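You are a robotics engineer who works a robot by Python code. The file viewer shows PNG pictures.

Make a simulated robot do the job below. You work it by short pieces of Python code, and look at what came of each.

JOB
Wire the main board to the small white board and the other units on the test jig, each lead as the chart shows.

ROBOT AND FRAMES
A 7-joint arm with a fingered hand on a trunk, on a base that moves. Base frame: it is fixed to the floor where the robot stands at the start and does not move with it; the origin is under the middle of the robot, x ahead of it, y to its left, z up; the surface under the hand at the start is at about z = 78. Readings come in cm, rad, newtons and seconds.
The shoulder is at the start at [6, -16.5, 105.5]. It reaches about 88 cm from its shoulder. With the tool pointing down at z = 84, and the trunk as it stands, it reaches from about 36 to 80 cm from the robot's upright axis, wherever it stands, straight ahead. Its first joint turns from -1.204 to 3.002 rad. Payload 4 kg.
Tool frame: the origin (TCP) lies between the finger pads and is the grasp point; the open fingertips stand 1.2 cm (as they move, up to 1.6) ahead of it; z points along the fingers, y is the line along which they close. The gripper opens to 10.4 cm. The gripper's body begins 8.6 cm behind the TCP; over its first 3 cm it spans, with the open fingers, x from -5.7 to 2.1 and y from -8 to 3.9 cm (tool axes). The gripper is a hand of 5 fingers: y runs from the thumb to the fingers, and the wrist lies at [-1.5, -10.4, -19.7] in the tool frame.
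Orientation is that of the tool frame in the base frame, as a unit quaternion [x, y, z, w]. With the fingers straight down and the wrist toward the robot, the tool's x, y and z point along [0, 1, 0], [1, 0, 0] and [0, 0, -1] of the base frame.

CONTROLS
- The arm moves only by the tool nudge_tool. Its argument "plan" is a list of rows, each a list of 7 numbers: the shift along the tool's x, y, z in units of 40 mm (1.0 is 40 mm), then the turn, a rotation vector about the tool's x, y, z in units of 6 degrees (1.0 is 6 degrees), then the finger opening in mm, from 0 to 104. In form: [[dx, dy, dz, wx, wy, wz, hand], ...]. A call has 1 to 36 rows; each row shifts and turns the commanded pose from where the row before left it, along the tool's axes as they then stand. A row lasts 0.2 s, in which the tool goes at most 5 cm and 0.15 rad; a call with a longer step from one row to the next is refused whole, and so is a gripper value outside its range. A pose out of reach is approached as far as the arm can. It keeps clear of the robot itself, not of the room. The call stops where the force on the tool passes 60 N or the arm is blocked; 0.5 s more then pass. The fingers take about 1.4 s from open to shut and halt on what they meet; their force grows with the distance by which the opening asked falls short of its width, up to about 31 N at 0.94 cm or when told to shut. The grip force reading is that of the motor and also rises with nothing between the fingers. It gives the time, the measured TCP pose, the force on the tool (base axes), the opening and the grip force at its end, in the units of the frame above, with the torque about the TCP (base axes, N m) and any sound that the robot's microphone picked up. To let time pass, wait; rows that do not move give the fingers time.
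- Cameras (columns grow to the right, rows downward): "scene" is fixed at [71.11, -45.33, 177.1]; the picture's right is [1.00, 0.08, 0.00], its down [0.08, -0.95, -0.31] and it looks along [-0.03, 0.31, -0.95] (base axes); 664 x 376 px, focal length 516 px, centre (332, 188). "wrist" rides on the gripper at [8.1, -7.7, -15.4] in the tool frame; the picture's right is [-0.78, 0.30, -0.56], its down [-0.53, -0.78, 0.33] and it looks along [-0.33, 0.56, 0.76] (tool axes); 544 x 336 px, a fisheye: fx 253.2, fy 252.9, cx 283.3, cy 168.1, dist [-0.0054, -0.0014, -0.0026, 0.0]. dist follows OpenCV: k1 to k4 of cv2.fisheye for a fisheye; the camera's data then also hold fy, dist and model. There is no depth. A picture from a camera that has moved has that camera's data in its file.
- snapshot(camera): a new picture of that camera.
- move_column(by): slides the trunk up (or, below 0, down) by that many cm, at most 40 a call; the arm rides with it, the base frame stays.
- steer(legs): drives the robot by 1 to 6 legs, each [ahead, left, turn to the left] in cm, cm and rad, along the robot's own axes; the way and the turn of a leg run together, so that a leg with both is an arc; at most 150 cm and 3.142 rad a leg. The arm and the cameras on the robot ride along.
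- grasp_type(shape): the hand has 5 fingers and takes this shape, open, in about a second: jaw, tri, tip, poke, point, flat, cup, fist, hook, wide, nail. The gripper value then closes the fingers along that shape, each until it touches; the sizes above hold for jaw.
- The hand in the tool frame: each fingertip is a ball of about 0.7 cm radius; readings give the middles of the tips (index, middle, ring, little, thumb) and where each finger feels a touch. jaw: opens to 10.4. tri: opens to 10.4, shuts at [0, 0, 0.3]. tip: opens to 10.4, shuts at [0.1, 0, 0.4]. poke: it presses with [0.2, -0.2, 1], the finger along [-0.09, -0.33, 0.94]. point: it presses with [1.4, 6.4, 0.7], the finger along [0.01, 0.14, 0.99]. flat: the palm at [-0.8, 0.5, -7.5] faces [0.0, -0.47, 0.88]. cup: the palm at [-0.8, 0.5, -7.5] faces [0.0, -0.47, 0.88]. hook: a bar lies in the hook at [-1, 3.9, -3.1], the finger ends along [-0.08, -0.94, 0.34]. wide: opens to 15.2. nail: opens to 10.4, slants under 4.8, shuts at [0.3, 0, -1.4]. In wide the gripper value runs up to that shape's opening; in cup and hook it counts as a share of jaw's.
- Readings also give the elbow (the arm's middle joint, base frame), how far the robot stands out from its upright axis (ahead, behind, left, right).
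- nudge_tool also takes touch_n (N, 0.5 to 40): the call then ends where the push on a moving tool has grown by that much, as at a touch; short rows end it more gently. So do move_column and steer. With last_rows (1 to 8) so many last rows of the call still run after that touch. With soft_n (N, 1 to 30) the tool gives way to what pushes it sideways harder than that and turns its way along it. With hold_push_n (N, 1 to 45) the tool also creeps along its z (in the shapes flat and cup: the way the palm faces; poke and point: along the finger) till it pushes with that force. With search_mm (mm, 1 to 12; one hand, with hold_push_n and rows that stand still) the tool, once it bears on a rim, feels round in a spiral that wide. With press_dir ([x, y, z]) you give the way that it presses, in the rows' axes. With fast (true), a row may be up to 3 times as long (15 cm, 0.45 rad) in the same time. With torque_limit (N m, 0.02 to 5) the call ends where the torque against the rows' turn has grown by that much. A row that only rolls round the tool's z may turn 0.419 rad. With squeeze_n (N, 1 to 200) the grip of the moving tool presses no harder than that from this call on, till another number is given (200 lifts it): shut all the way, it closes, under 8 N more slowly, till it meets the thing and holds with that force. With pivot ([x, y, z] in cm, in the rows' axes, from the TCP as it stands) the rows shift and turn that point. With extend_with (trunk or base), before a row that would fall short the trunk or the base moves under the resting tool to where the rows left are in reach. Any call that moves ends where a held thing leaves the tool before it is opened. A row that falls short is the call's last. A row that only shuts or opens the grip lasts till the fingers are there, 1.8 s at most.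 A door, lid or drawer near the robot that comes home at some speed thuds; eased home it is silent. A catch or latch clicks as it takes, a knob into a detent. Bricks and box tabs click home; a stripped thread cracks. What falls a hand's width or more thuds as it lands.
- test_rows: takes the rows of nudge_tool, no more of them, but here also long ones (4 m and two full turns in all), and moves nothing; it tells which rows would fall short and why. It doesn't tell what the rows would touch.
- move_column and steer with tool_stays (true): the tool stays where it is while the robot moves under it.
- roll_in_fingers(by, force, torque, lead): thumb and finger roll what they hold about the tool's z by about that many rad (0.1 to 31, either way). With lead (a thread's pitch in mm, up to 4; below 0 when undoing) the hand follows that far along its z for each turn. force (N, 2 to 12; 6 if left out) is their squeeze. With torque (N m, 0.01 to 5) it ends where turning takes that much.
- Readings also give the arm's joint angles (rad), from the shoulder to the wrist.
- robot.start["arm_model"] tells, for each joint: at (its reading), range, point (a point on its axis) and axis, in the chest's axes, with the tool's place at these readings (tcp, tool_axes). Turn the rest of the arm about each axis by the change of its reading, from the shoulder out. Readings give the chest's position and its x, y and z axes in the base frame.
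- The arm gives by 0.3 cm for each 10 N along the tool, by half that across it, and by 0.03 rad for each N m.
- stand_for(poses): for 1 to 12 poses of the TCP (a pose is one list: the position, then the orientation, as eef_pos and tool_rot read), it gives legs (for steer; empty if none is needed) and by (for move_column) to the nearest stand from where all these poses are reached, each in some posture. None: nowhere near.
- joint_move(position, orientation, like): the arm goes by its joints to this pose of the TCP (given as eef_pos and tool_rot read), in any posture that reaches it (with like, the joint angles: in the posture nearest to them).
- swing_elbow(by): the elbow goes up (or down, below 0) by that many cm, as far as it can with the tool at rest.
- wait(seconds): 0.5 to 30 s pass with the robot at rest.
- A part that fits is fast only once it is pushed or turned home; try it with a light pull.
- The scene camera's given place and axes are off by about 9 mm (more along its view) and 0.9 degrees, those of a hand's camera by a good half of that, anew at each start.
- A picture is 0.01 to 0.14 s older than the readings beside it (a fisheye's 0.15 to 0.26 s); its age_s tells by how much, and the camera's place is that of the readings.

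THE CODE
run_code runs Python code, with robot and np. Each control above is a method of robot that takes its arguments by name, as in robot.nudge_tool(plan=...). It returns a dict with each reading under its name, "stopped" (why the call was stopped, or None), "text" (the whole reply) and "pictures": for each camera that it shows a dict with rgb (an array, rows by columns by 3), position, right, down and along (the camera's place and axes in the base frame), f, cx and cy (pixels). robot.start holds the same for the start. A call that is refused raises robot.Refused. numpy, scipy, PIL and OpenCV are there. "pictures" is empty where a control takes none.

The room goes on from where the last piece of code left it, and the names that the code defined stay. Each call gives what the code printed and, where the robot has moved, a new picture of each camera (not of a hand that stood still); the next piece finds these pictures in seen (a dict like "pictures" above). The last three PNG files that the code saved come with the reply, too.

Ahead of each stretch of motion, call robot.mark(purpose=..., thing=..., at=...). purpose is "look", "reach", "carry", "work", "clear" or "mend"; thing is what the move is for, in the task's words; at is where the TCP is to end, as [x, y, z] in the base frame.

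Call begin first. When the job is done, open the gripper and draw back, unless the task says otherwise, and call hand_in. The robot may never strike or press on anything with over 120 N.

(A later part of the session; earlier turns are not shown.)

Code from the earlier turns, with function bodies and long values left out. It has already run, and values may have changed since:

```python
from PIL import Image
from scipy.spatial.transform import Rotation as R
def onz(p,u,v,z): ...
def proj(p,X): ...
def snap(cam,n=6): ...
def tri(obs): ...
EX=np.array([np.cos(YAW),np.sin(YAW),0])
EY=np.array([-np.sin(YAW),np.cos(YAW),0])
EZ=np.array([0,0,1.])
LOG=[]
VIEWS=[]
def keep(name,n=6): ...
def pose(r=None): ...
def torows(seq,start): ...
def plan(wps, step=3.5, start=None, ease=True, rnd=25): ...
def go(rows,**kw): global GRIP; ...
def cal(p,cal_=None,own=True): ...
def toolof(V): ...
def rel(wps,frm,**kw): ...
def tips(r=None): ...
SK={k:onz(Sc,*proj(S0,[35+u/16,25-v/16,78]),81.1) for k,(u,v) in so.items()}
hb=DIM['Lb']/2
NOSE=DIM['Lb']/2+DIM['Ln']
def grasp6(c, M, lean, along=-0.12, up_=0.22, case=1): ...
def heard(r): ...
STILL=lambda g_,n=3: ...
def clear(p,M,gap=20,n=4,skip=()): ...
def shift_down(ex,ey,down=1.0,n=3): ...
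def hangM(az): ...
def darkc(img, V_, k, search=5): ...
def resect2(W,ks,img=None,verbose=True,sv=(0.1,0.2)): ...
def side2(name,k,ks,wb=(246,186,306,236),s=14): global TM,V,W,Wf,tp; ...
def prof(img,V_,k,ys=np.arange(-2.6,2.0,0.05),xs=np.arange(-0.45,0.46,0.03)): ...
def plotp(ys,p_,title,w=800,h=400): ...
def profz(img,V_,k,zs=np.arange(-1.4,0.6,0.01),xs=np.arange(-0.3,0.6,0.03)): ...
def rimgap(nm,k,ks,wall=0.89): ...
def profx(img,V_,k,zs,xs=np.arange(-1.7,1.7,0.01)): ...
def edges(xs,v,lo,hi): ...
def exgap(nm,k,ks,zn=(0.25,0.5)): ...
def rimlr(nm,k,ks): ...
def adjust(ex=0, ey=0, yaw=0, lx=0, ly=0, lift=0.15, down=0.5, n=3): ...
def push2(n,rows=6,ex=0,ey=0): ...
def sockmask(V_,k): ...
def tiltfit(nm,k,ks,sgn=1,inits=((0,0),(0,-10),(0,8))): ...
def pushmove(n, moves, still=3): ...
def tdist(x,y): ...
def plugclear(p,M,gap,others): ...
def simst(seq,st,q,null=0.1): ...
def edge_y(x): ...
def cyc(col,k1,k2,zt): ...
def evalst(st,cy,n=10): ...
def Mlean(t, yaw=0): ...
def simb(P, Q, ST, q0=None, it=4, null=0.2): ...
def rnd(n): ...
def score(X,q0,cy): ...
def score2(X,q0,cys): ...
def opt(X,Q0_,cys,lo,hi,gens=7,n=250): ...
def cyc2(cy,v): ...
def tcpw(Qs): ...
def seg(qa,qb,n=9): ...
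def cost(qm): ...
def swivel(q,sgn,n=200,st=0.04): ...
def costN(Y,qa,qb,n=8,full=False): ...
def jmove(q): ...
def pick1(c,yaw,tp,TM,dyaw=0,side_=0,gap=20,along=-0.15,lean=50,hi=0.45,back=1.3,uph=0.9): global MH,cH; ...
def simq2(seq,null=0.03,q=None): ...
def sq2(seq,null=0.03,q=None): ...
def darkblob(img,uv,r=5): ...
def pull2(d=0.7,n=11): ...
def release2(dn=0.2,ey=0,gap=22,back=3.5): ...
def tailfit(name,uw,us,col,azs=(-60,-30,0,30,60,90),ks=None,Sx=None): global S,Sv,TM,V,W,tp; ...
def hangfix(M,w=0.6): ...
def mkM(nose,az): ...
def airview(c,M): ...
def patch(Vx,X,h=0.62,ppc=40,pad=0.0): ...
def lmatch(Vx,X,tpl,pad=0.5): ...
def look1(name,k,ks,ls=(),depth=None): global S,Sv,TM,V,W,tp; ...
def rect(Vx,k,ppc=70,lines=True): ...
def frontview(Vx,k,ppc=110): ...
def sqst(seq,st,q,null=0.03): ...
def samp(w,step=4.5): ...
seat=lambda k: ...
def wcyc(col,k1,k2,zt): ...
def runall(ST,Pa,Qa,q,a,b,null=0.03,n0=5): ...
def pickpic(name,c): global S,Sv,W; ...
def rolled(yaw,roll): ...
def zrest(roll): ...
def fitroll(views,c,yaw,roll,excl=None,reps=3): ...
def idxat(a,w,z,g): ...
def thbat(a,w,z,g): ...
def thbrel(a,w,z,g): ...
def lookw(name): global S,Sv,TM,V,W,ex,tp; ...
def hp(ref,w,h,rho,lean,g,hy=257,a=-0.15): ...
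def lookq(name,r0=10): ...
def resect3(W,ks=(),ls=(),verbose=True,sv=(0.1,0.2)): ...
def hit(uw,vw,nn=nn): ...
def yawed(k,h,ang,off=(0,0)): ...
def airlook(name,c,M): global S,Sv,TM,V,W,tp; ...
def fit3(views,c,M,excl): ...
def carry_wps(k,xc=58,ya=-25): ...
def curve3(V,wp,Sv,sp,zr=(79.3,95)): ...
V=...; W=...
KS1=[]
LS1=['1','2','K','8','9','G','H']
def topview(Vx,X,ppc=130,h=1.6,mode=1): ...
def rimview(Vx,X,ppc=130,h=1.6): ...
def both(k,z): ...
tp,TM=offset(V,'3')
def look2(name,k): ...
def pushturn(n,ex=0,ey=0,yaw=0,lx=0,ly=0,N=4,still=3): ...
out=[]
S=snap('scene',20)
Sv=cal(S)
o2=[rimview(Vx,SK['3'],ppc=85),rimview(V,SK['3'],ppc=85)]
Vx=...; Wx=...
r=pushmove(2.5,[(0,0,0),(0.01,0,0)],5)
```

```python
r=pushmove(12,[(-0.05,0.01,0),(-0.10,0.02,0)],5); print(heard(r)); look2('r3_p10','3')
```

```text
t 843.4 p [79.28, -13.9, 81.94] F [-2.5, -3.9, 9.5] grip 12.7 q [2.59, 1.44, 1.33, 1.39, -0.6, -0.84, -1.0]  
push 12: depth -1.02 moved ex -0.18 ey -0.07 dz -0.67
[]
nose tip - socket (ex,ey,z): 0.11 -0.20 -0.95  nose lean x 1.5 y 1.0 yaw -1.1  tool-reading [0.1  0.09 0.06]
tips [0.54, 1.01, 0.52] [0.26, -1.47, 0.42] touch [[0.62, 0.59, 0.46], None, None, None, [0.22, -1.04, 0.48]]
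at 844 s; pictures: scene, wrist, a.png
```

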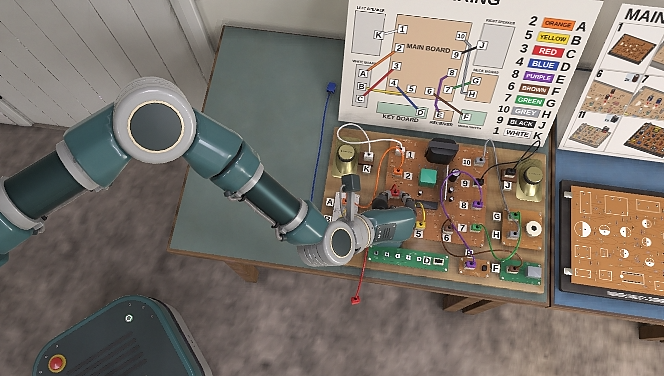

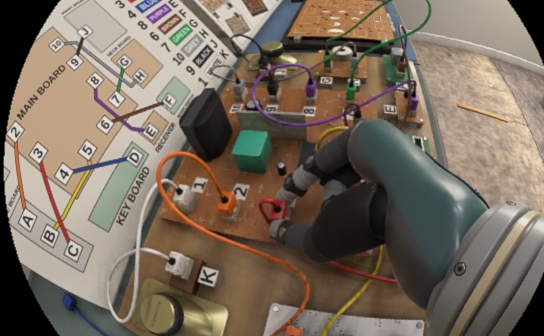

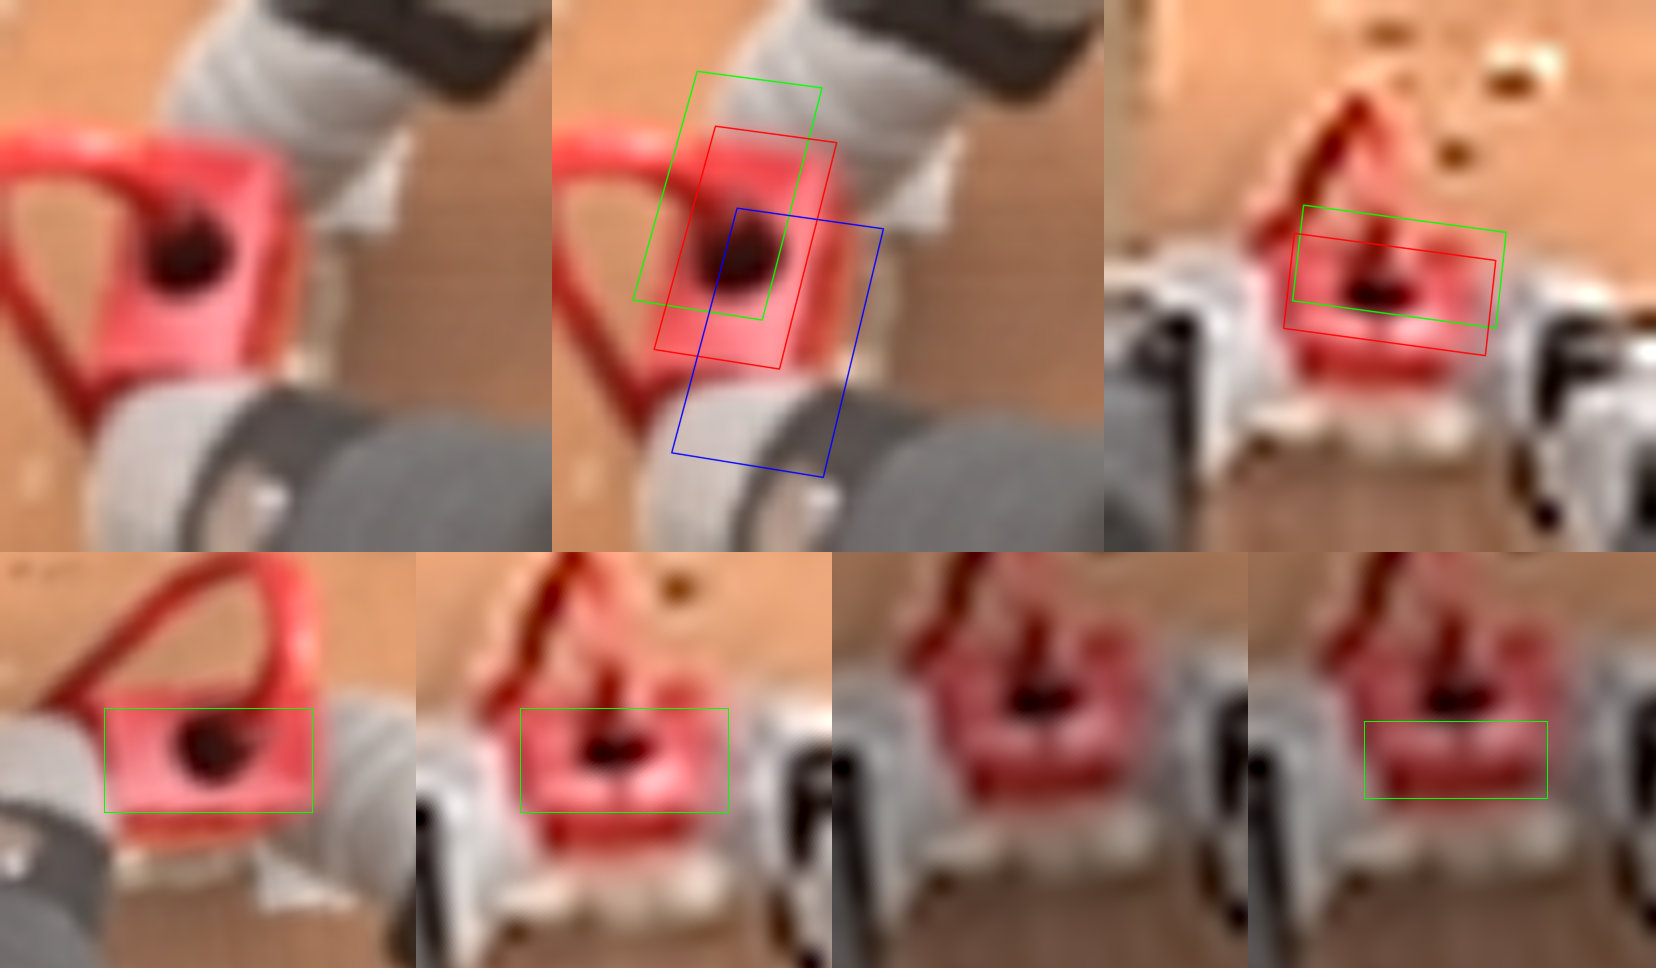

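```python
r=pushturn(12.5,ex=-0.08,ey=-0.12,lx=-2,N=3,still=3); print(heard(r)); look1('r3_p11','3',KS1,LS1,depth=0.9)
```

```text
t 845.0 p [79.4, -13.94, 81.8] F [-0.1, -1.9, 12.0] grip 12.7 q [2.58, 1.45, 1.32, 1.37, -0.64, -0.85, -0.95]  
push 12.5: depth -1.16 moved ex 0.12 ey -0.03 dz -0.14
[]
nose tip - socket (ex,ey,z): 0.11 -0.26 -1.14  nose lean x -0.2 y 1.2 yaw -1.2  tool-reading [0.03 0.07 0.01]
tips [0.54, 1.01, 0.52] [0.26, -1.47, 0.42] touch [[0.61, 0.71, 0.47], None, None, None, [0.16, -1.01, 0.42]]
at 845 s; pictures: scene, wrist, a.png
```

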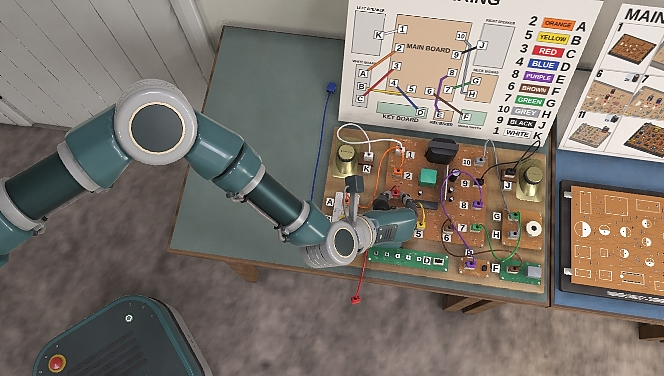

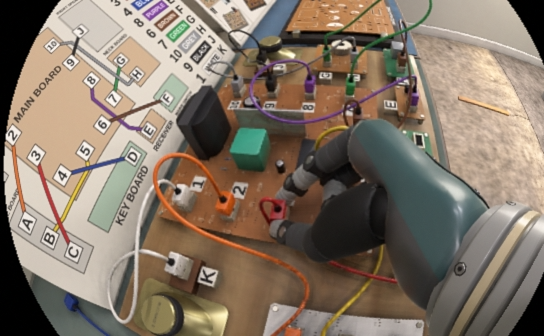

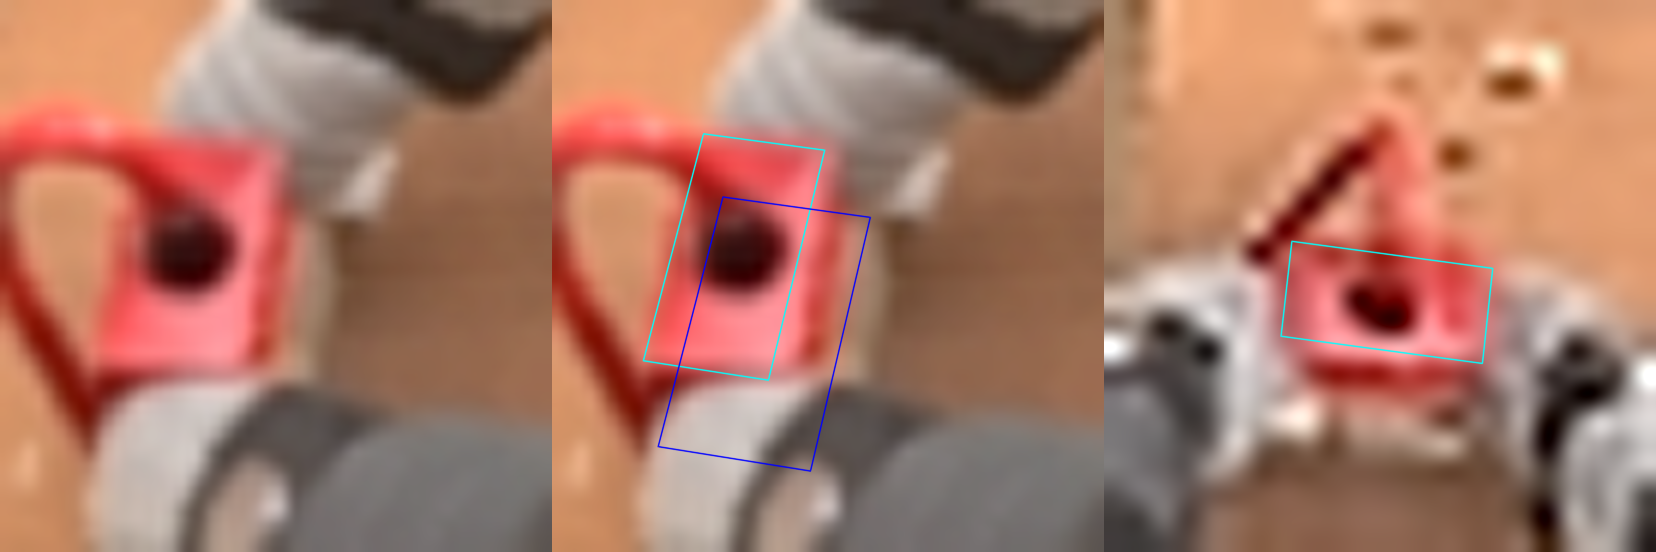

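```python
r=pushmove(14.5,[(0,-0.04,0),(0,-0.08,0)],3); print(heard(r)); print(r['text'][:1500]); look1('r3_p12','3',KS1,LS1,depth=0.9)
```

```text
t 846.2 p [79.4, -13.97, 81.75] F [0.2, -0.7, 13.8] grip 12.8 q [2.58, 1.45, 1.32, 1.37, -0.64, -0.85, -0.95]  
push 14.5: depth -1.21 moved ex 0.00 ey -0.03 dz -0.05
[]
t: 846.2
eef_pos: [79.4, -13.97, 81.75]
tool_rot: [0.705, 0.605, 0.26, -0.263]
wrist_force: [0.2, -0.7, 13.8]
mean force: [-0.26, -1.87, 13.67]
wrist_torque: [0.09, 0.03, -0.01]
finger_gap: 0.52
grip_force: 12.8
shape: tip
fingertips: [[0.54, 1.01, 0.52], [-0.88, -0.14, -5.89], [-2.55, -0.4, -6.65], [-3.72, -0.48, -7.15], [0.26, -1.47, 0.42]]
touch: [[0.61, 0.58, 0.54], -, -, -, [0.34, -0.96, 0.35]]
joint angles: [2.583, 1.452, 1.318, 1.372, -0.639, -0.85, -0.946]
elbow: [44.83, -17.83, 116.17]
joints allow a turn about the tool's z of: [1.745, -1.571]
trunk travel left (down, up): [-63.5, 27.5]
robot x, y, heading: [9.44, -54.21, 2.247]
stands out: [24.0, 24.0, 24.0, 82.2]
chest position: [9.74, -54.11, 114.05]
chest axes: [[-0.6227, 0.7824, 0.0005], [-0.7824, -0.6227, 0.0023], [0.0021, 0.0011, 1.0]]
nose tip - socket (ex,ey,z): 0.11 -0.28 -1.19  nose lean x -0.1 y 1.3 yaw -1.1  tool-reading [0.03 0.07 0.01]
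tips [0.54, 1.01, 0.52] [0.26, -1.47, 0.42] touch [[0.61, 0.58, 0.54], None, None, None, [0.34, -0.96, 0.35]]
at 846 s; pictures: scene, wrist, a.png
```

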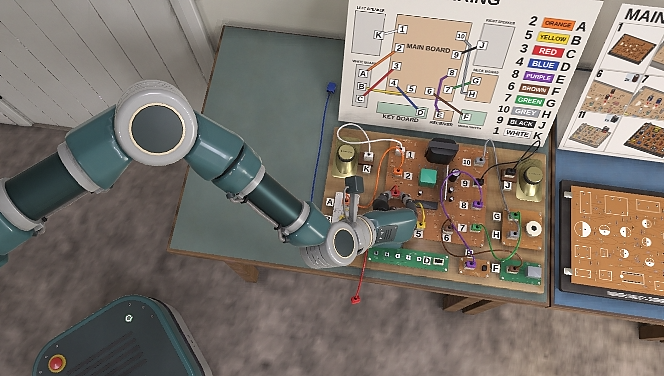

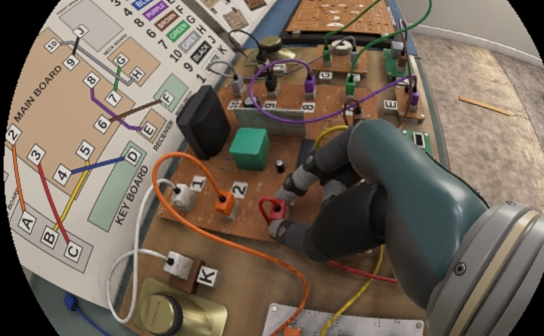

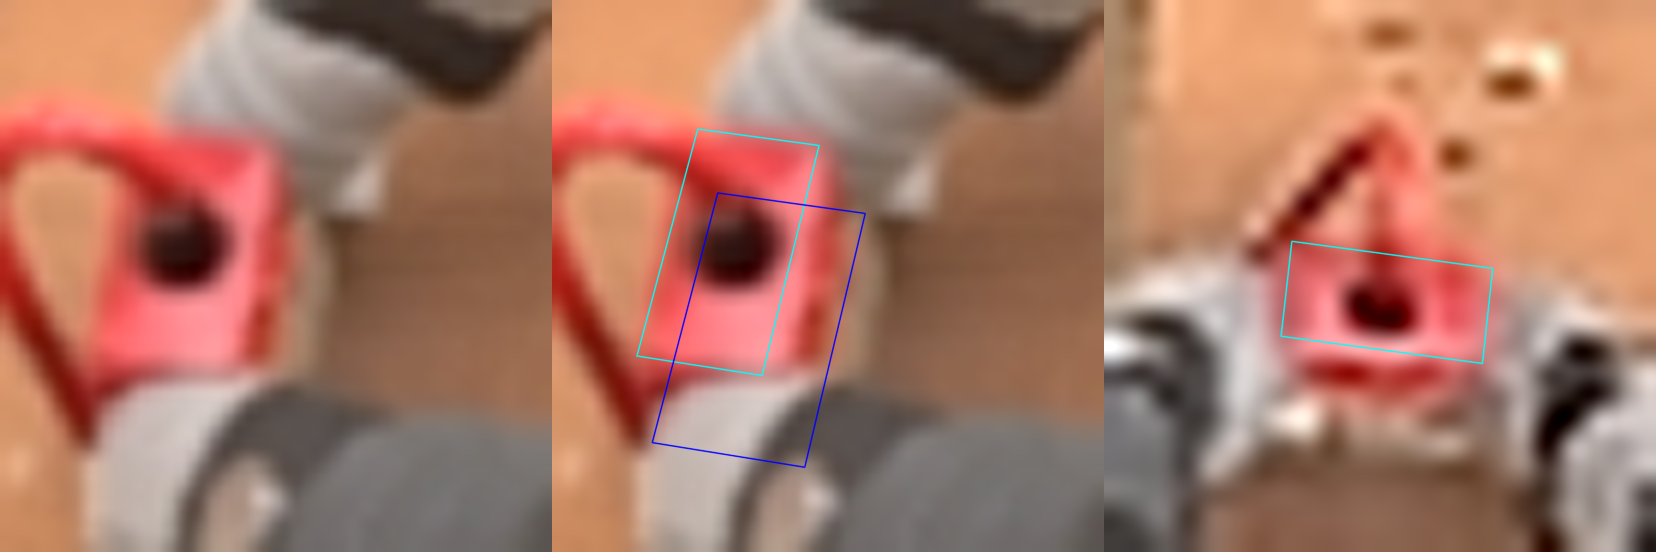

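```python
S=snap('scene',20); Sv=cal(S)
def boot(Wx,Vx,k,Sx=None,d=0.9):
    B=SK[k]+EZ*(NOSE-d+hb+0.15); b1=darkblob(Wx['rgb'],proj(Vx,B),5); bs=darkblob((Sx or S)['rgb'],proj(Sv,B),2); X,res=tri([(Vx,*b1),(Sv,*bs)]); D=X-SK[k]
    w=onz(Vx,*b1,B[2])-SK[k]; s=onz(Sv,*bs,B[2])-SK[k]
    print(k,'boot ex %.2f ey %.2f z %.2f'%(D@EX,D@EY,D[2]),np.ravel(res),' on plane: wrist %.2f %.2f scene %.2f %.2f'%(w@EX,w@EY,s@EX,s@EY))
W=keep('r3_p12b',16); V=resect3(W,[],LS1)
boot(W,V,'3'); boot(W,V,'2'); boot(W,V,'1')
Wx=[w for w in VIEWS if w['name']=='y5_pull'][-1]; Vx=resect3(Wx,['3','4'],['1','2','3','4','K','7','G','H','8','9'],verbose=False); boot(Wx,Vx,'5'); boot(Wx,Vx,'2')
print([w['name'] for w in VIEWS][-90:])
```

```text
resect3  L1(0.99) L2(0.96) LK(0.82) L8(0.92) L9(0.91) LG(0.77) LH(0.35) res [0.1 0.1 0.1 0.  0. ]
3 boot ex -0.05 ey -0.09 z 1.26 [ 0.1  0.   0.  -0. ]  on plane: wrist -0.08 -0.11 scene -0.05 -0.14
2 boot ex 0.00 ey -0.05 z 1.37 [ 0.3 -0.  -0.  -0.1]  on plane: wrist 0.00 -0.02 scene 0.01 -0.07
1 boot ex 0.05 ey 0.04 z 1.43 [ 0.5 -0.2 -0.2 -0.2]  on plane: wrist 0.05 0.15 scene 0.09 0.04
5 boot ex -0.03 ey -0.06 z 1.33 [-0.2 -0.1 -0.   0.1]  on plane: wrist -0.04 -0.08 scene -0.03 -0.05
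2 boot ex -0.02 ey -0.16 z 1.58 [ 0.1 -0.1 -0.1 -0. ]  on plane: wrist -0.00 0.05 scene 0.01 -0.07
['wt7', 'wt8', 'wt9', 'wt10', 'wt11', 'wt12', 'wt13', 'w1a', 'w1b', 'w1c', 'w1d', 'w1e', 'o0', 'o1', 'o2', 'oA1', 'oA2', 'oA3', 'oA4', 'oA5', 'oA6', 'oA7', 'oA8', 'oT0', 'oT1', 'oT2', 'oT3', 'o2a', 'o2b', 'o2c', 'o2d', 'o2e', 'o2f', 'o2g', 'o2h', 'o2i', 'o2j', 'o2k', 'o2l', 'o2m', 'y0', 'y1', 'yB1', 'yB2', 'yB3', 'yB4', 'yB5', 'yB6', 'yB7', 'yB8', 'yT0', 'yT1', 'yT2', 'yT3', 'y5a', 'y5b', 'y5c', 'y5d', 'y5e', 'y5f', 'y5g', 'y5h', 'y5_p3', 'y5_pull', 'red_hover', 'red_pick', 'red_closed', 'red_cross', 'r3_hover', 'r3_low', 'r3_low', 'r3_p1', 'r3_a1', 'r3_a2', 'r3_a3', 'r3_p2', 'r3_a4', 'r3_a5', 'r3_a6', 'r3_p3', 'r3_p4', 'r3_p5', 'r3_p6', 'r3_p7', 'r3_p8', 'r3_p9', 'r3_p10', 'r3_p11', 'r3_p12', 'r3_p12b']
at 846 s; pictures: none, as the robot has not moved
```

```python
p0,M0=pose(); r=go(plan([(p0+EZ*1.45+EY*0.18-EX*0.03,M0,0)],step=0.15,ease=False)[0]+STILL(0,2),touch_n=19); print('rose',pose()[0][2]-p0[2],[l for l in r['text'].split('\n') if l.startswith('mean')],heard(r))
look1('r3_pull','3',KS1,LS1,depth=0.9); boot(W,V,'3')
```

```text
t 849.0 p [79.39, -13.77, 82.21] F [2.9, 0.3, -3.6] grip 12.8 q [2.58, 1.43, 1.32, 1.4, -0.66, -0.85, -0.93]  
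rose 0.45999999999999375 ['mean force: [2.48, -0.74, -3.96]'] []
nose tip - socket (ex,ey,z): -0.02 -0.14 -0.81  nose lean x -0.8 y 0.6 yaw -1.3  tool-reading [-0.06  0.04 -0.07]
tips [0.54, 1.01, 0.52] [-0.09, -1.32, 0.3] touch [[0.5, 0.65, 0.52], None, None, None, [-0.01, -0.89, 0.27]]
3 boot ex -0.15 ey 0.01 z 1.21 [ 0.2  0.1  0.  -0.1]  on plane: wrist -0.20 -0.01 scene -0.16 -0.05
at 849 s; pictures: scene, wrist, a.png
```

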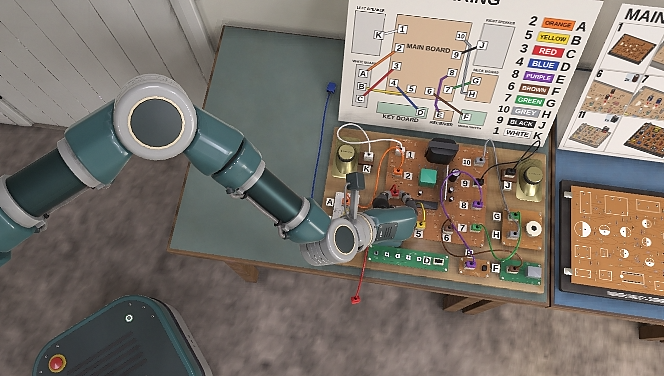

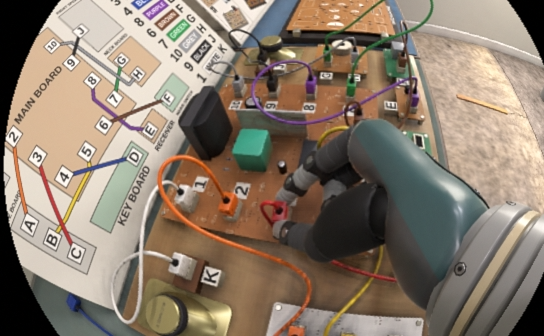

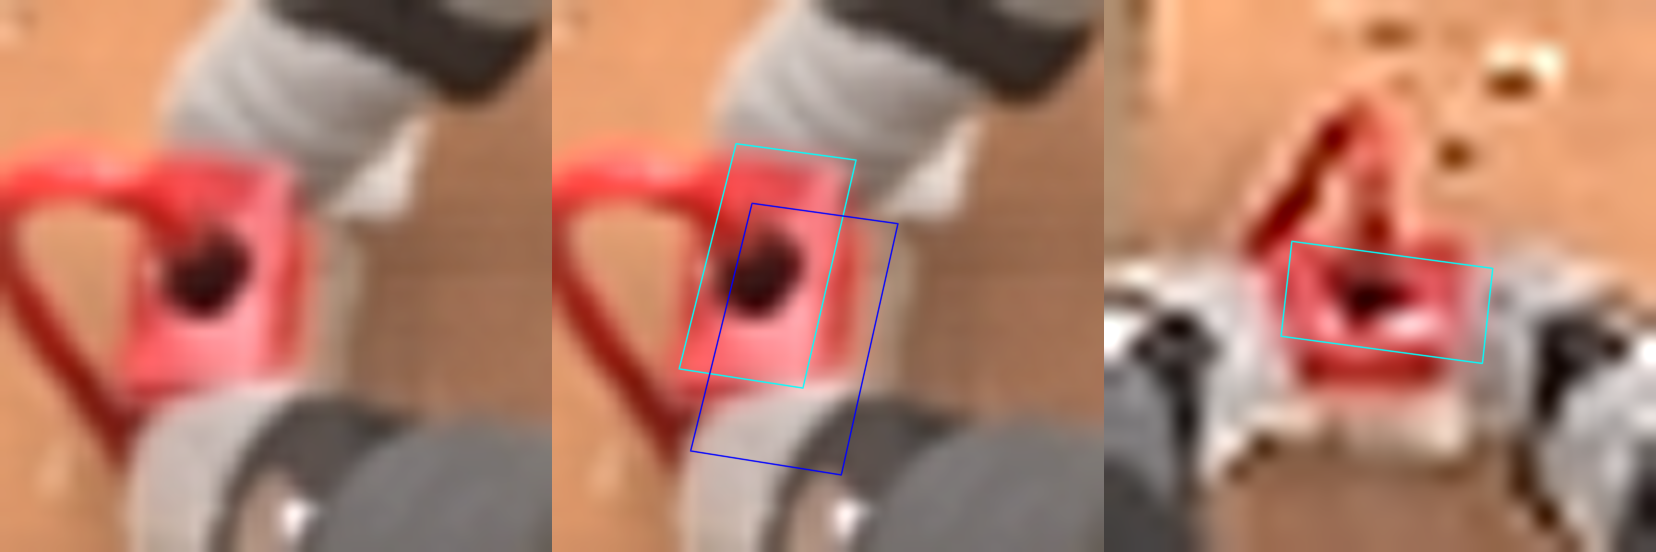

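```python
Mup=np.stack([-EZ,EX,-EY],1); cw=SK['3']+EZ*(NOSE-0.78)
pg,Mg=grasp6(cw,Mup,50,-0.12,0.12,1); print(pg-tp,np.degrees(R.from_matrix(Mg@TM.T).as_rotvec()),clear(pg,Mg,20,4,skip=('S3',)))
robot.mark(purpose="mend",thing="new grip on the red plug in socket 3",at=[float(v) for v in pg])
p0,M0=pose(); off=p0-tp; a=p0-EZ*0.25+EX*0.08
r=go(torows([(a,M0,0),(a,M0,19)],(p0,M0)))
W=keep('r3_open',8); V=resect3(W,[],LS1,verbose=False); tp,TM=toolof(V)
r=go(rel([(pg,Mg,19)],(tp,TM),step=0.25,ease=False)+STILL(19,1))
look1('r3_open2','3',KS1,LS1,depth=0.9); boot(W,V,'3'); print([np.round(Mup.T@(tp+TM@W['tips'][i]-cw),2) for i in (0,4)])
```

```text
[ 0.01  0.29 -0.01] [-2.98 -3.63  4.5 ] [(1.06, 'P5', 'rngK'), (1.43, 'main', 'litK'), (1.59, 'ic', 'idxtip'), (1.61, 'b5', 'rngK')]
t 850.5 p [79.48, -13.8, 82.02] F [0.6, 1.5, -0.3] grip 0.1 q [2.58, 1.43, 1.32, 1.39, -0.66, -0.85, -0.93]  
t 853.6 p [79.37, -13.47, 82.21] F [-0.2, 0.1, 0.1] grip 0.2 q [2.57, 1.43, 1.32, 1.38, -0.65, -0.86, -1.04]  
nose tip - socket (ex,ey,z): 0.11 0.05 -0.78  nose lean x 3.1 y -2.1 yaw 3.2  tool-reading [ 0.02  0.02 -0.01]
tips [0.0, 1.71, 0.45] [0.05, -1.78, 0.26] touch None
3 boot ex -0.08 ey -0.04 z 1.43 [ 0.2  0.2  0.  -0.1]  on plane: wrist -0.03 -0.00 scene -0.08 -0.03
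[array([-0.14,  1.8 ,  0.12]), array([-0.31, -1.69,  0.2 ])]
at 854 s; pictures: scene, wrist, a.png
```

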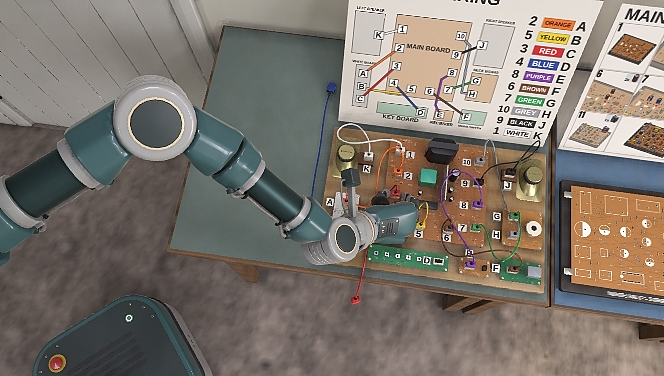

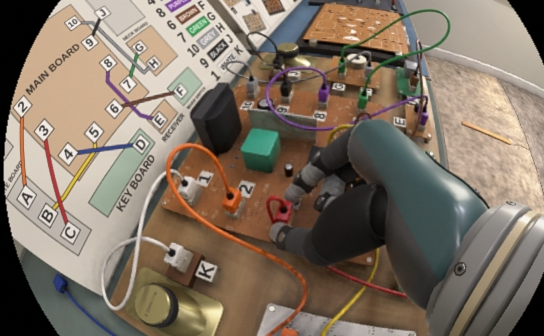

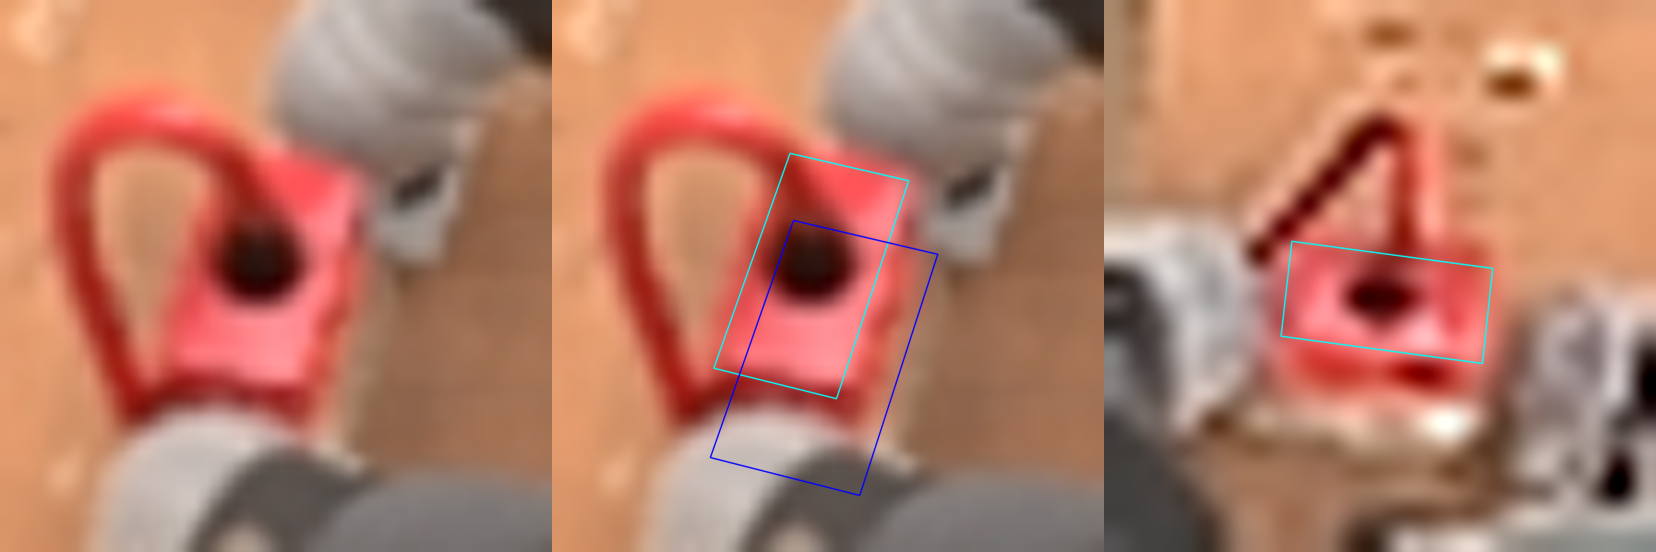

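```python
cw=SK['3']+EZ*(NOSE-0.68); cH=TM.T@(cw-tp); MH=TM.T@Mup; zr=pose()[0][2]+0.68
robot.mark(purpose="work",thing="red lead's near plug home in socket 3",at=[float(v) for v in pose()[0]-EZ*0.3])
r=go([[0]*7],squeeze_n=13); tips()
r=pushmove(13,[(0,0,0),(0,-0.03,0),(0,-0.06,0)],4); print(heard(r)); look1('r3_p13','3',KS1,LS1,depth=0.9); boot(W,V,'3')
```

```text
t 854.7 p [79.3, -13.64, 82.15] F [-2.3, -1.6, 0.1] grip 13.3 q [2.57, 1.43, 1.32, 1.38, -0.65, -0.85, -1.04]  
tips [0.4, 1.14, 0.52] [0.12, -1.51, 0.29] touch [[0.35, 0.75, 0.51], None, None, None, [0.1, -0.9, 0.42]]
t 856.8 p [79.33, -13.57, 81.72] F [-2.6, -4.2, 12.8] grip 12.7 q [2.57, 1.45, 1.33, 1.36, -0.64, -0.85, -1.05]  
push 13: depth -1.17 moved ex 0.03 ey 0.07 dz -0.43
[]
nose tip - socket (ex,ey,z): 0.07 -0.11 -1.12  nose lean x 0.3 y 0.4 yaw 0.1  tool-reading [ 0.12 -0.    0.04]
tips [0.48, 1.09, 0.52] [0.3, -1.44, 0.31] touch [[0.49, 0.69, 0.47], None, None, None, [0.22, -0.9, 0.46]]
3 boot ex -0.07 ey -0.01 z 1.37 [ 0.3  0.2  0.1 -0.1]  on plane: wrist -0.05 0.02 scene -0.07 -0.04
at 857 s; pictures: scene, wrist, a.png
```

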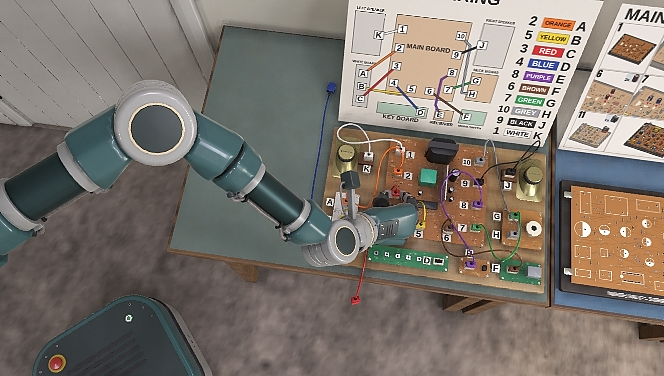

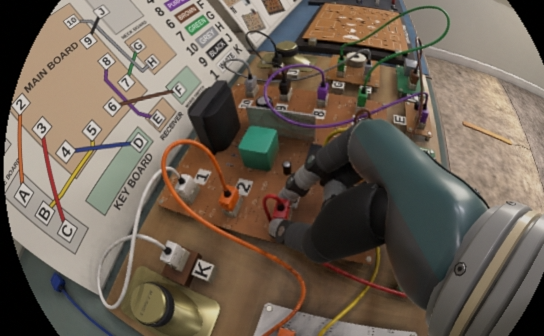

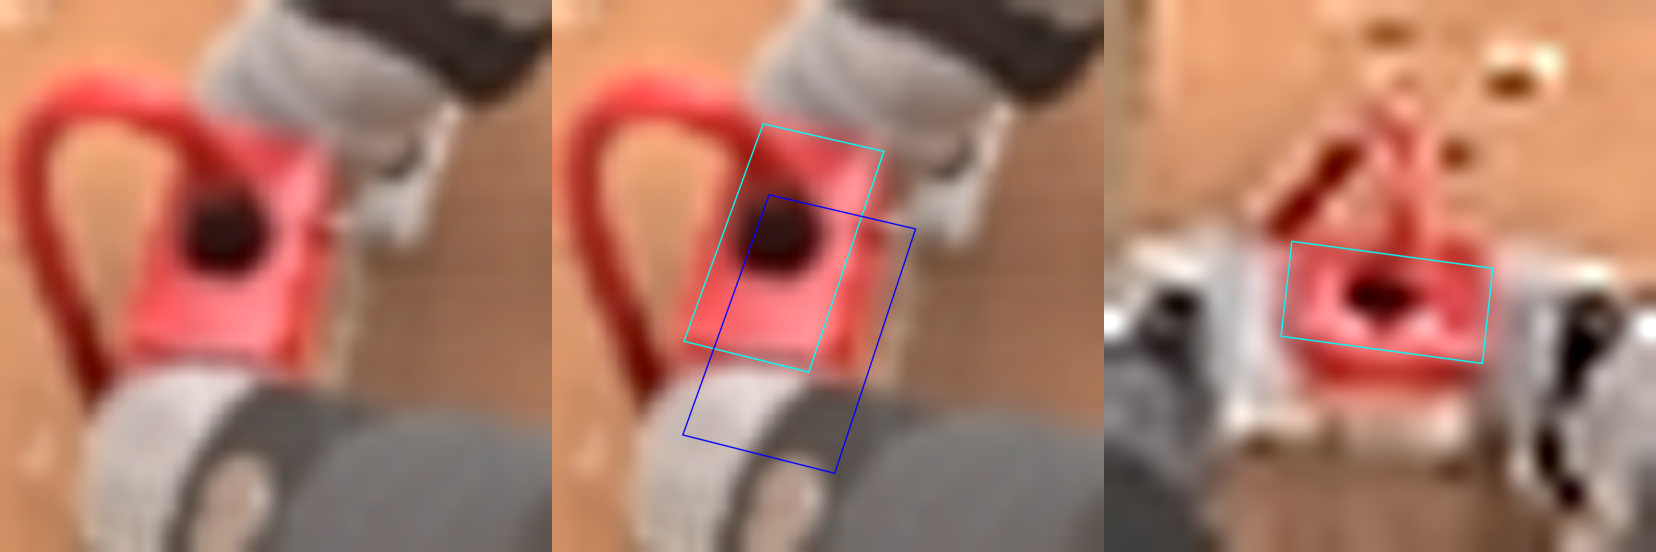

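```python
S=snap('scene',24); Sv=cal(S); W=keep('r3_p13b',16); V=resect3(W,[],LS1); V['rgb']=W['rgb']; tp,TM=toolof(V)
Wo=[w for w in VIEWS if w['name']=='r3_open2'][-1]; Vo=resect3(Wo,[],LS1); Vo['rgb']=Wo['rgb']
Wy=[w for w in VIEWS if w['name']=='y5_pull'][-1]; Vy=resect3(Wy,['3','4'],['1','2','3','4','K','7','G','H','8','9'],verbose=False); Vy['rgb']=Wy['rgb']
out=[]
for k,Vx in (('3',Vo),('3',V),('2',V),('5',Vy),('1',V)):
    X=SK[k]+EZ*(NOSE-0.9+hb); out.append(np.vstack([topview(Vx,X,ppc=120,mode=0),topview(Sv,X,ppc=120,mode=0)]))
Image.fromarray(np.hstack(out)).save('a.png')
```

```text
resect3  L1(0.99) L2(0.94) LK(0.81) L8(0.86) L9(0.72) LG(0.76) LH(0.34) res [0.  0.1 0.  0.1]
resect3  L1(0.99) L2(0.94) LK(0.81) L8(0.91) L9(0.86) LG(0.78) LH(0.38) res [0.  0.1 0.  0.1 0.1]
at 857 s; pictures: a.png
```

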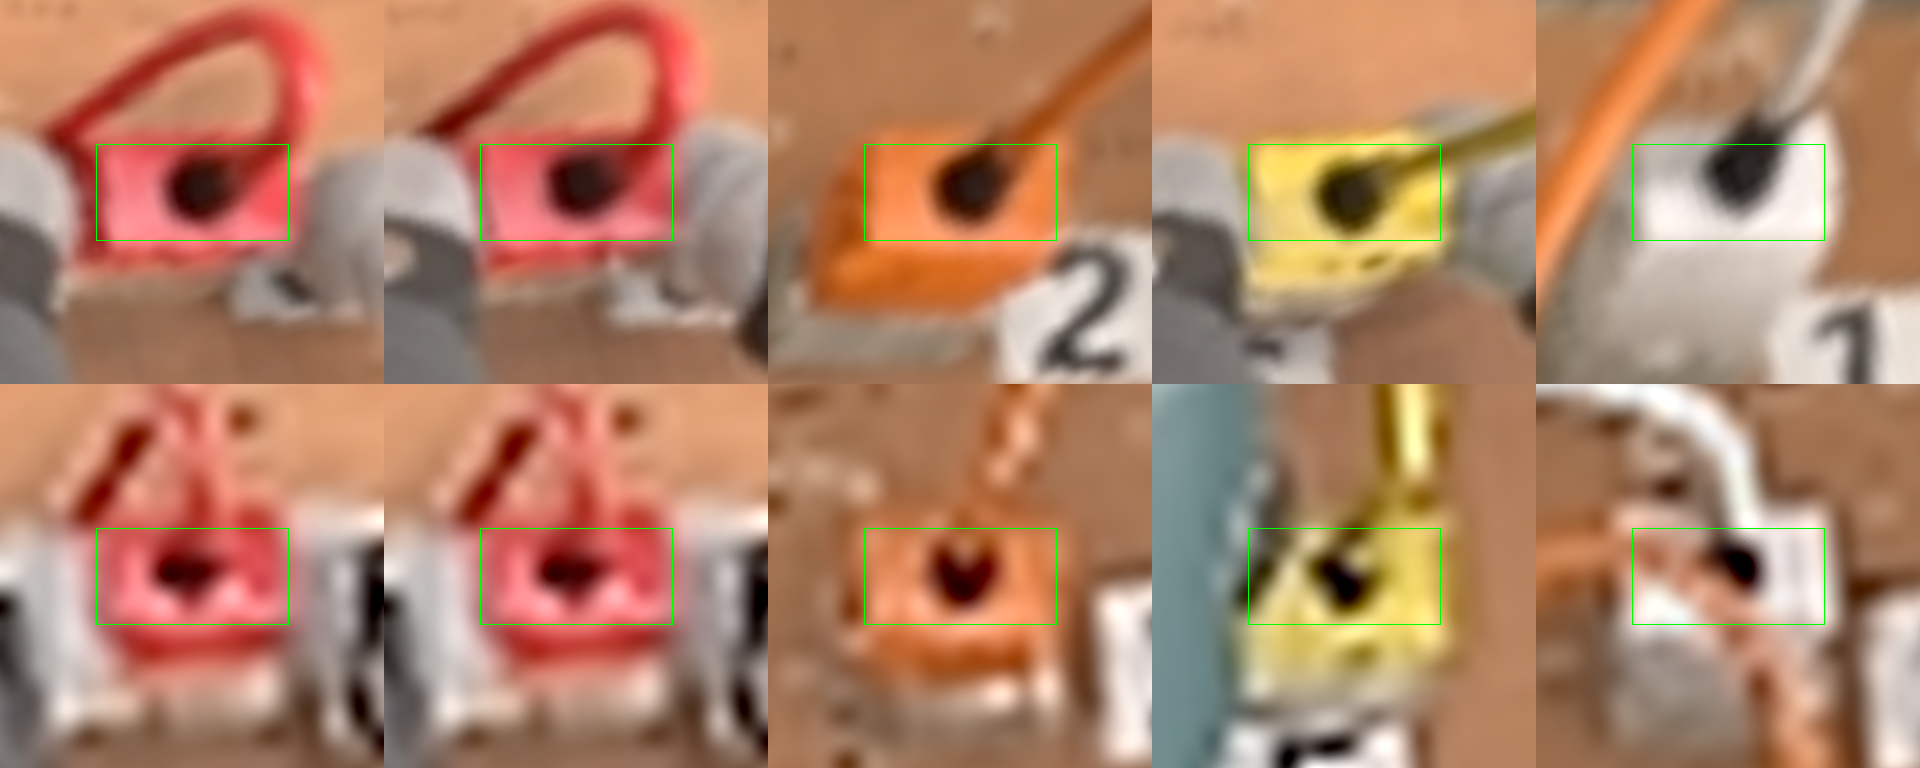

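```python
r=pushmove(15,[(-0.05,-0.07,0),(-0.10,-0.14,0),(-0.13,-0.21,0)],4); print(heard(r),[l for l in r['text'].split('\n') if l.startswith('mean') or l.startswith('wrist_t')]); look1('r3_p14','3',KS1,LS1,depth=0.9); boot(W,V,'3')
```

```text
t 858.4 p [79.37, -13.75, 81.78] F [0.2, -2.1, 14.5] grip 12.9 q [2.57, 1.45, 1.33, 1.36, -0.63, -0.86, -1.05]  
push 15: depth -1.11 moved ex 0.05 ey -0.18 dz 0.06
[] ['mean force: [0.77, -2.03, 14.37]', 'wrist_torque: [0.04, 0.05, 0.0]']
nose tip - socket (ex,ey,z): 0.02 -0.19 -1.14  nose lean x 0.3 y 0.6 yaw 0.1  tool-reading [ 0.02  0.1  -0.04]
tips [0.48, 1.09, 0.52] [0.3, -1.44, 0.31] touch [[0.47, 0.74, 0.46], None, None, None, [0.35, -0.83, 0.38]]
3 boot ex -0.10 ey -0.05 z 1.48 [-0. -0. -0.  0.]  on plane: wrist -0.03 -0.02 scene -0.09 -0.00
at 858 s; pictures: scene, wrist, a.png
```

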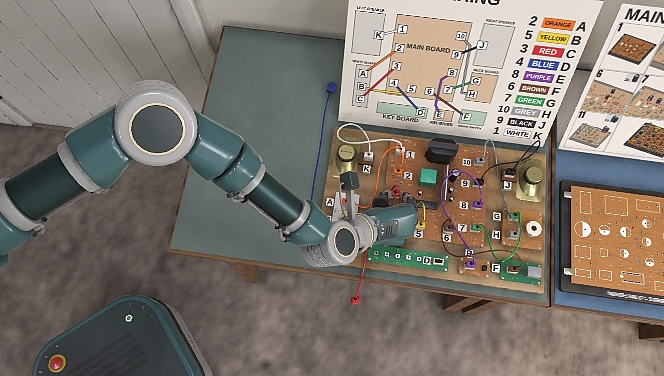

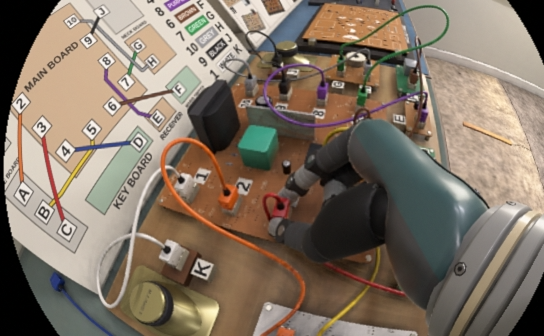

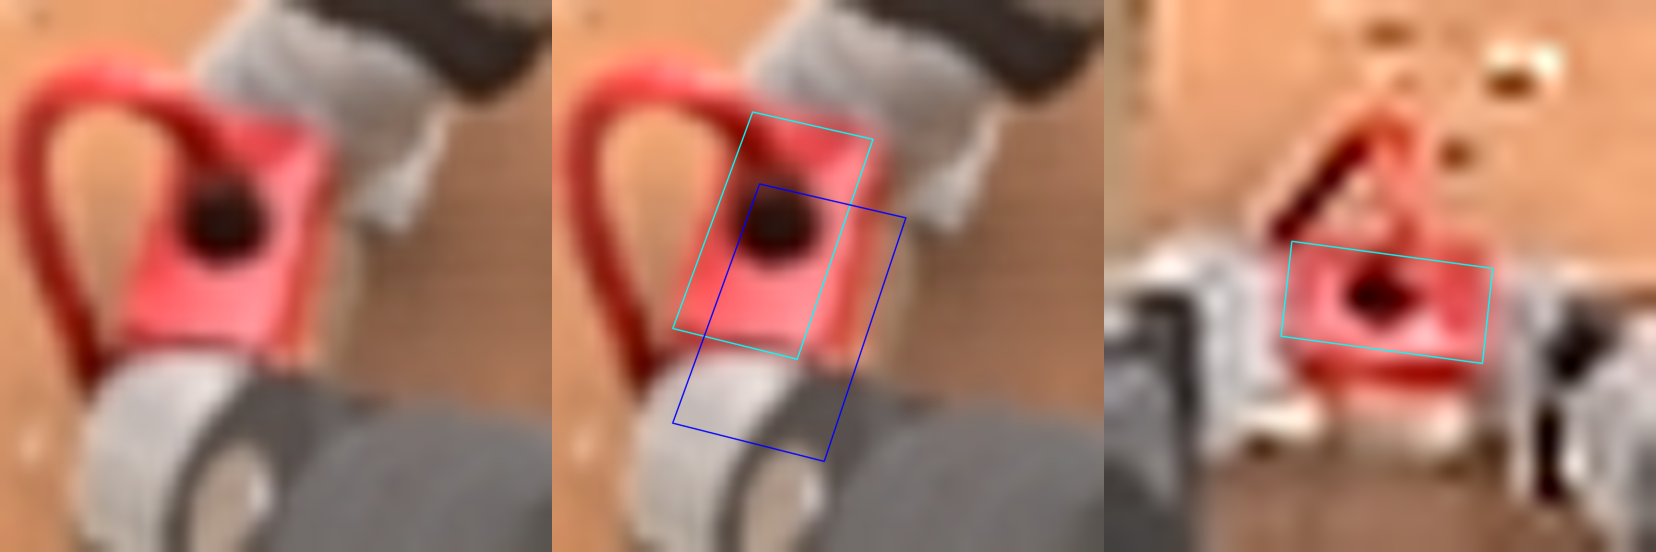

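```python
print(robot.snapshot(camera='scene')['text'][:600]); print('---')
for i,L in enumerate(LOG):
    h=heard(L)
    if h and 'snap' in h[0]:
        print(' | '.join('t%.1f z%.2f F%s%s'%(l['t'],l['eef_pos'][2],np.round(l['wrist_force'],0).astype(int).tolist(),'*' if heard(l) else '') for l in LOG[i-2:i+3]))
print([ (l['t'],heard(l)) for l in LOG if heard(l) and 'snap' not in heard(l)[0]])
```

```text
taken
---
t53.2 z84.03 F[0, 0, 0] | t55.6 z82.80 F[0, 1, 2] | t59.7 z82.12 F[0, -1, 4]* | t61.2 z82.50 F[-1, 0, -5] | t63.1 z84.94 F[0, 0, 1]
t154.5 z82.13 F[1, -1, 3] | t155.3 z82.20 F[1, 0, 1] | t157.5 z81.60 F[0, -1, 14]* | t159.1 z81.80 F[0, 1, -1] | t160.2 z81.93 F[0, 0, -6]
t222.8 z82.38 F[4, -1, 6] | t224.2 z82.35 F[-1, -4, 5] | t226.2 z81.86 F[-2, -6, 14]* | t228.5 z82.16 F[1, 1, -6] | t231.0 z85.44 F[0, 0, 0]
t257.9 z82.99 F[1, 0, 1] | t259.1 z82.65 F[1, -1, 5] | t261.0 z82.12 F[1, -5, 11]* | t263.1 z82.37 F[1, 1, -4] | t265.4 z88.40 F[0, -1, 0]
t319.8 z83.15 F[0, 0, 1] | t321.1 z82.81 F[-1, 0, 6] | t322.9 z82.31 F[1, -2, 12]* | t324.9 z82.66 F[0, 0, -6] | t327.3 z86.48 F[-1, 0, 0]
t367.5 z82.83 F[-1, 0, 2] | t368.9 z82.62 F[0, -2, 7] | t371.0 z82.10 F[1, -4, 10]* | t373.0 z82.47 F[0, 1, -8] | t375.0 z86.90 F[-1, 0, 0]
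t409.4 z83.08 F[0, 0, 1] | t411.3 z82.65 F[-1, 3, 6] | t413.6 z82.14 F[-1, 1, 8]* | t415.5 z82.45 F[0, -2, -3] | t417.9 z87.50 F[-1, 0, 1]
t450.4 z82.44 F[-2, -1, 11] | t452.2 z82.26 F[-1, 0, 9] | t454.2 z81.92 F[0, -2, 11]* | t456.1 z82.16 F[-3, 4, -2] | t460.0 z93.64 F[0, 0, -1]
t502.1 z82.81 F[-1, 0, 3] | t503.8 z82.64 F[-2, -1, 6] | t505.5 z82.23 F[-1, -2, 6]* | t507.4 z82.52 F[-2, -2, -5] | t509.6 z86.05 F[0, 1, 0]
t523.3 z82.66 F[0, 0, 1] | t525.2 z82.47 F[2, 0, 4] | t527.0 z82.12 F[2, -1, 6]* | t528.0 z81.74 F[1, 0, 10] | t529.8 z82.06 F[1, 0, -2]
t572.3 z82.18 F[-2, -2, 7] | t573.6 z82.02 F[-3, -4, 12] | t575.1 z81.65 F[0, -2, 10]* | t575.8 z81.61 F[0, -2, 11] | t577.8 z81.96 F[-1, 1, 2]
t623.6 z82.68 F[0, 0, 2] | t626.1 z82.59 F[0, 0, 2] | t628.4 z81.87 F[0, 0, 8]* | t629.6 z81.79 F[0, -1, 13] | t632.0 z82.14 F[-1, 1, -5]
t666.7 z82.69 F[-1, 0, 2] | t668.0 z82.53 F[2, -1, 5] | t670.1 z82.08 F[0, -1, 8]* | t671.3 z81.90 F[0, -2, 11] | t673.3 z82.12 F[0, 0, -3]
t700.9 z82.24 F[1, 0, 8] | t702.2 z81.95 F[0, 0, 10] | t703.8 z81.70 F[1, 0, 12]* | t704.5 z81.65 F[0, 1, 13] | t706.5 z81.73 F[1, 1, 0]
t740.3 z82.45 F[0, -2, 8] | t741.8 z82.44 F[1, -2, 7] | t743.6 z81.99 F[0, -3, 11]* | t744.5 z81.96 F[1, -3, 12] | t746.9 z82.23 F[3, -1, -5]
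t773.8 z82.10 F[2, -1, 8] | t775.5 z82.13 F[1, 2, 8] | t777.1 z81.65 F[1, 2, 10]* | t777.9 z81.60 F[2, 4, 12] | t780.1 z82.00 F[3, 4, -2]
[]
at 858 s; pictures: none, as the robot has not moved
```

```python
p0,M0=pose(); r=go(plan([(p0+EZ*1.7+EY*0.1+EX*0.05,M0,0)],step=0.17,ease=False)[0]+STILL(0,2),touch_n=22); print('rose',pose()[0][2]-p0[2],[l for l in r['text'].split('\n') if l.startswith('mean')],heard(r))
look1('r3_pull2','3',KS1,LS1,depth=0.9); boot(W,V,'3')
```

```text
t 861.1 p [79.26, -13.69, 82.13] F [1.2, 1.5, -8.1] grip 12.8 q [2.56, 1.42, 1.33, 1.4, -0.65, -0.86, -1.04]  
rose 0.3499999999999943 ['mean force: [1.59, 1.46, -7.78]'] []
nose tip - socket (ex,ey,z): -0.08 -0.11 -0.71  nose lean x 0.0 y -0.1 yaw -0.1  tool-reading [0.04 0.14 0.04]
tips [0.48, 1.09, 0.52] [0.0, -1.48, 0.35] touch [[0.46, 0.75, 0.49], None, None, None, [0.02, -0.91, 0.33]]
3 boot ex -0.15 ey 0.04 z 1.26 [-0.3 -0.2 -0.1  0.1]  on plane: wrist -0.20 -0.01 scene -0.15 0.04
at 861 s; pictures: scene, wrist, a.png
```

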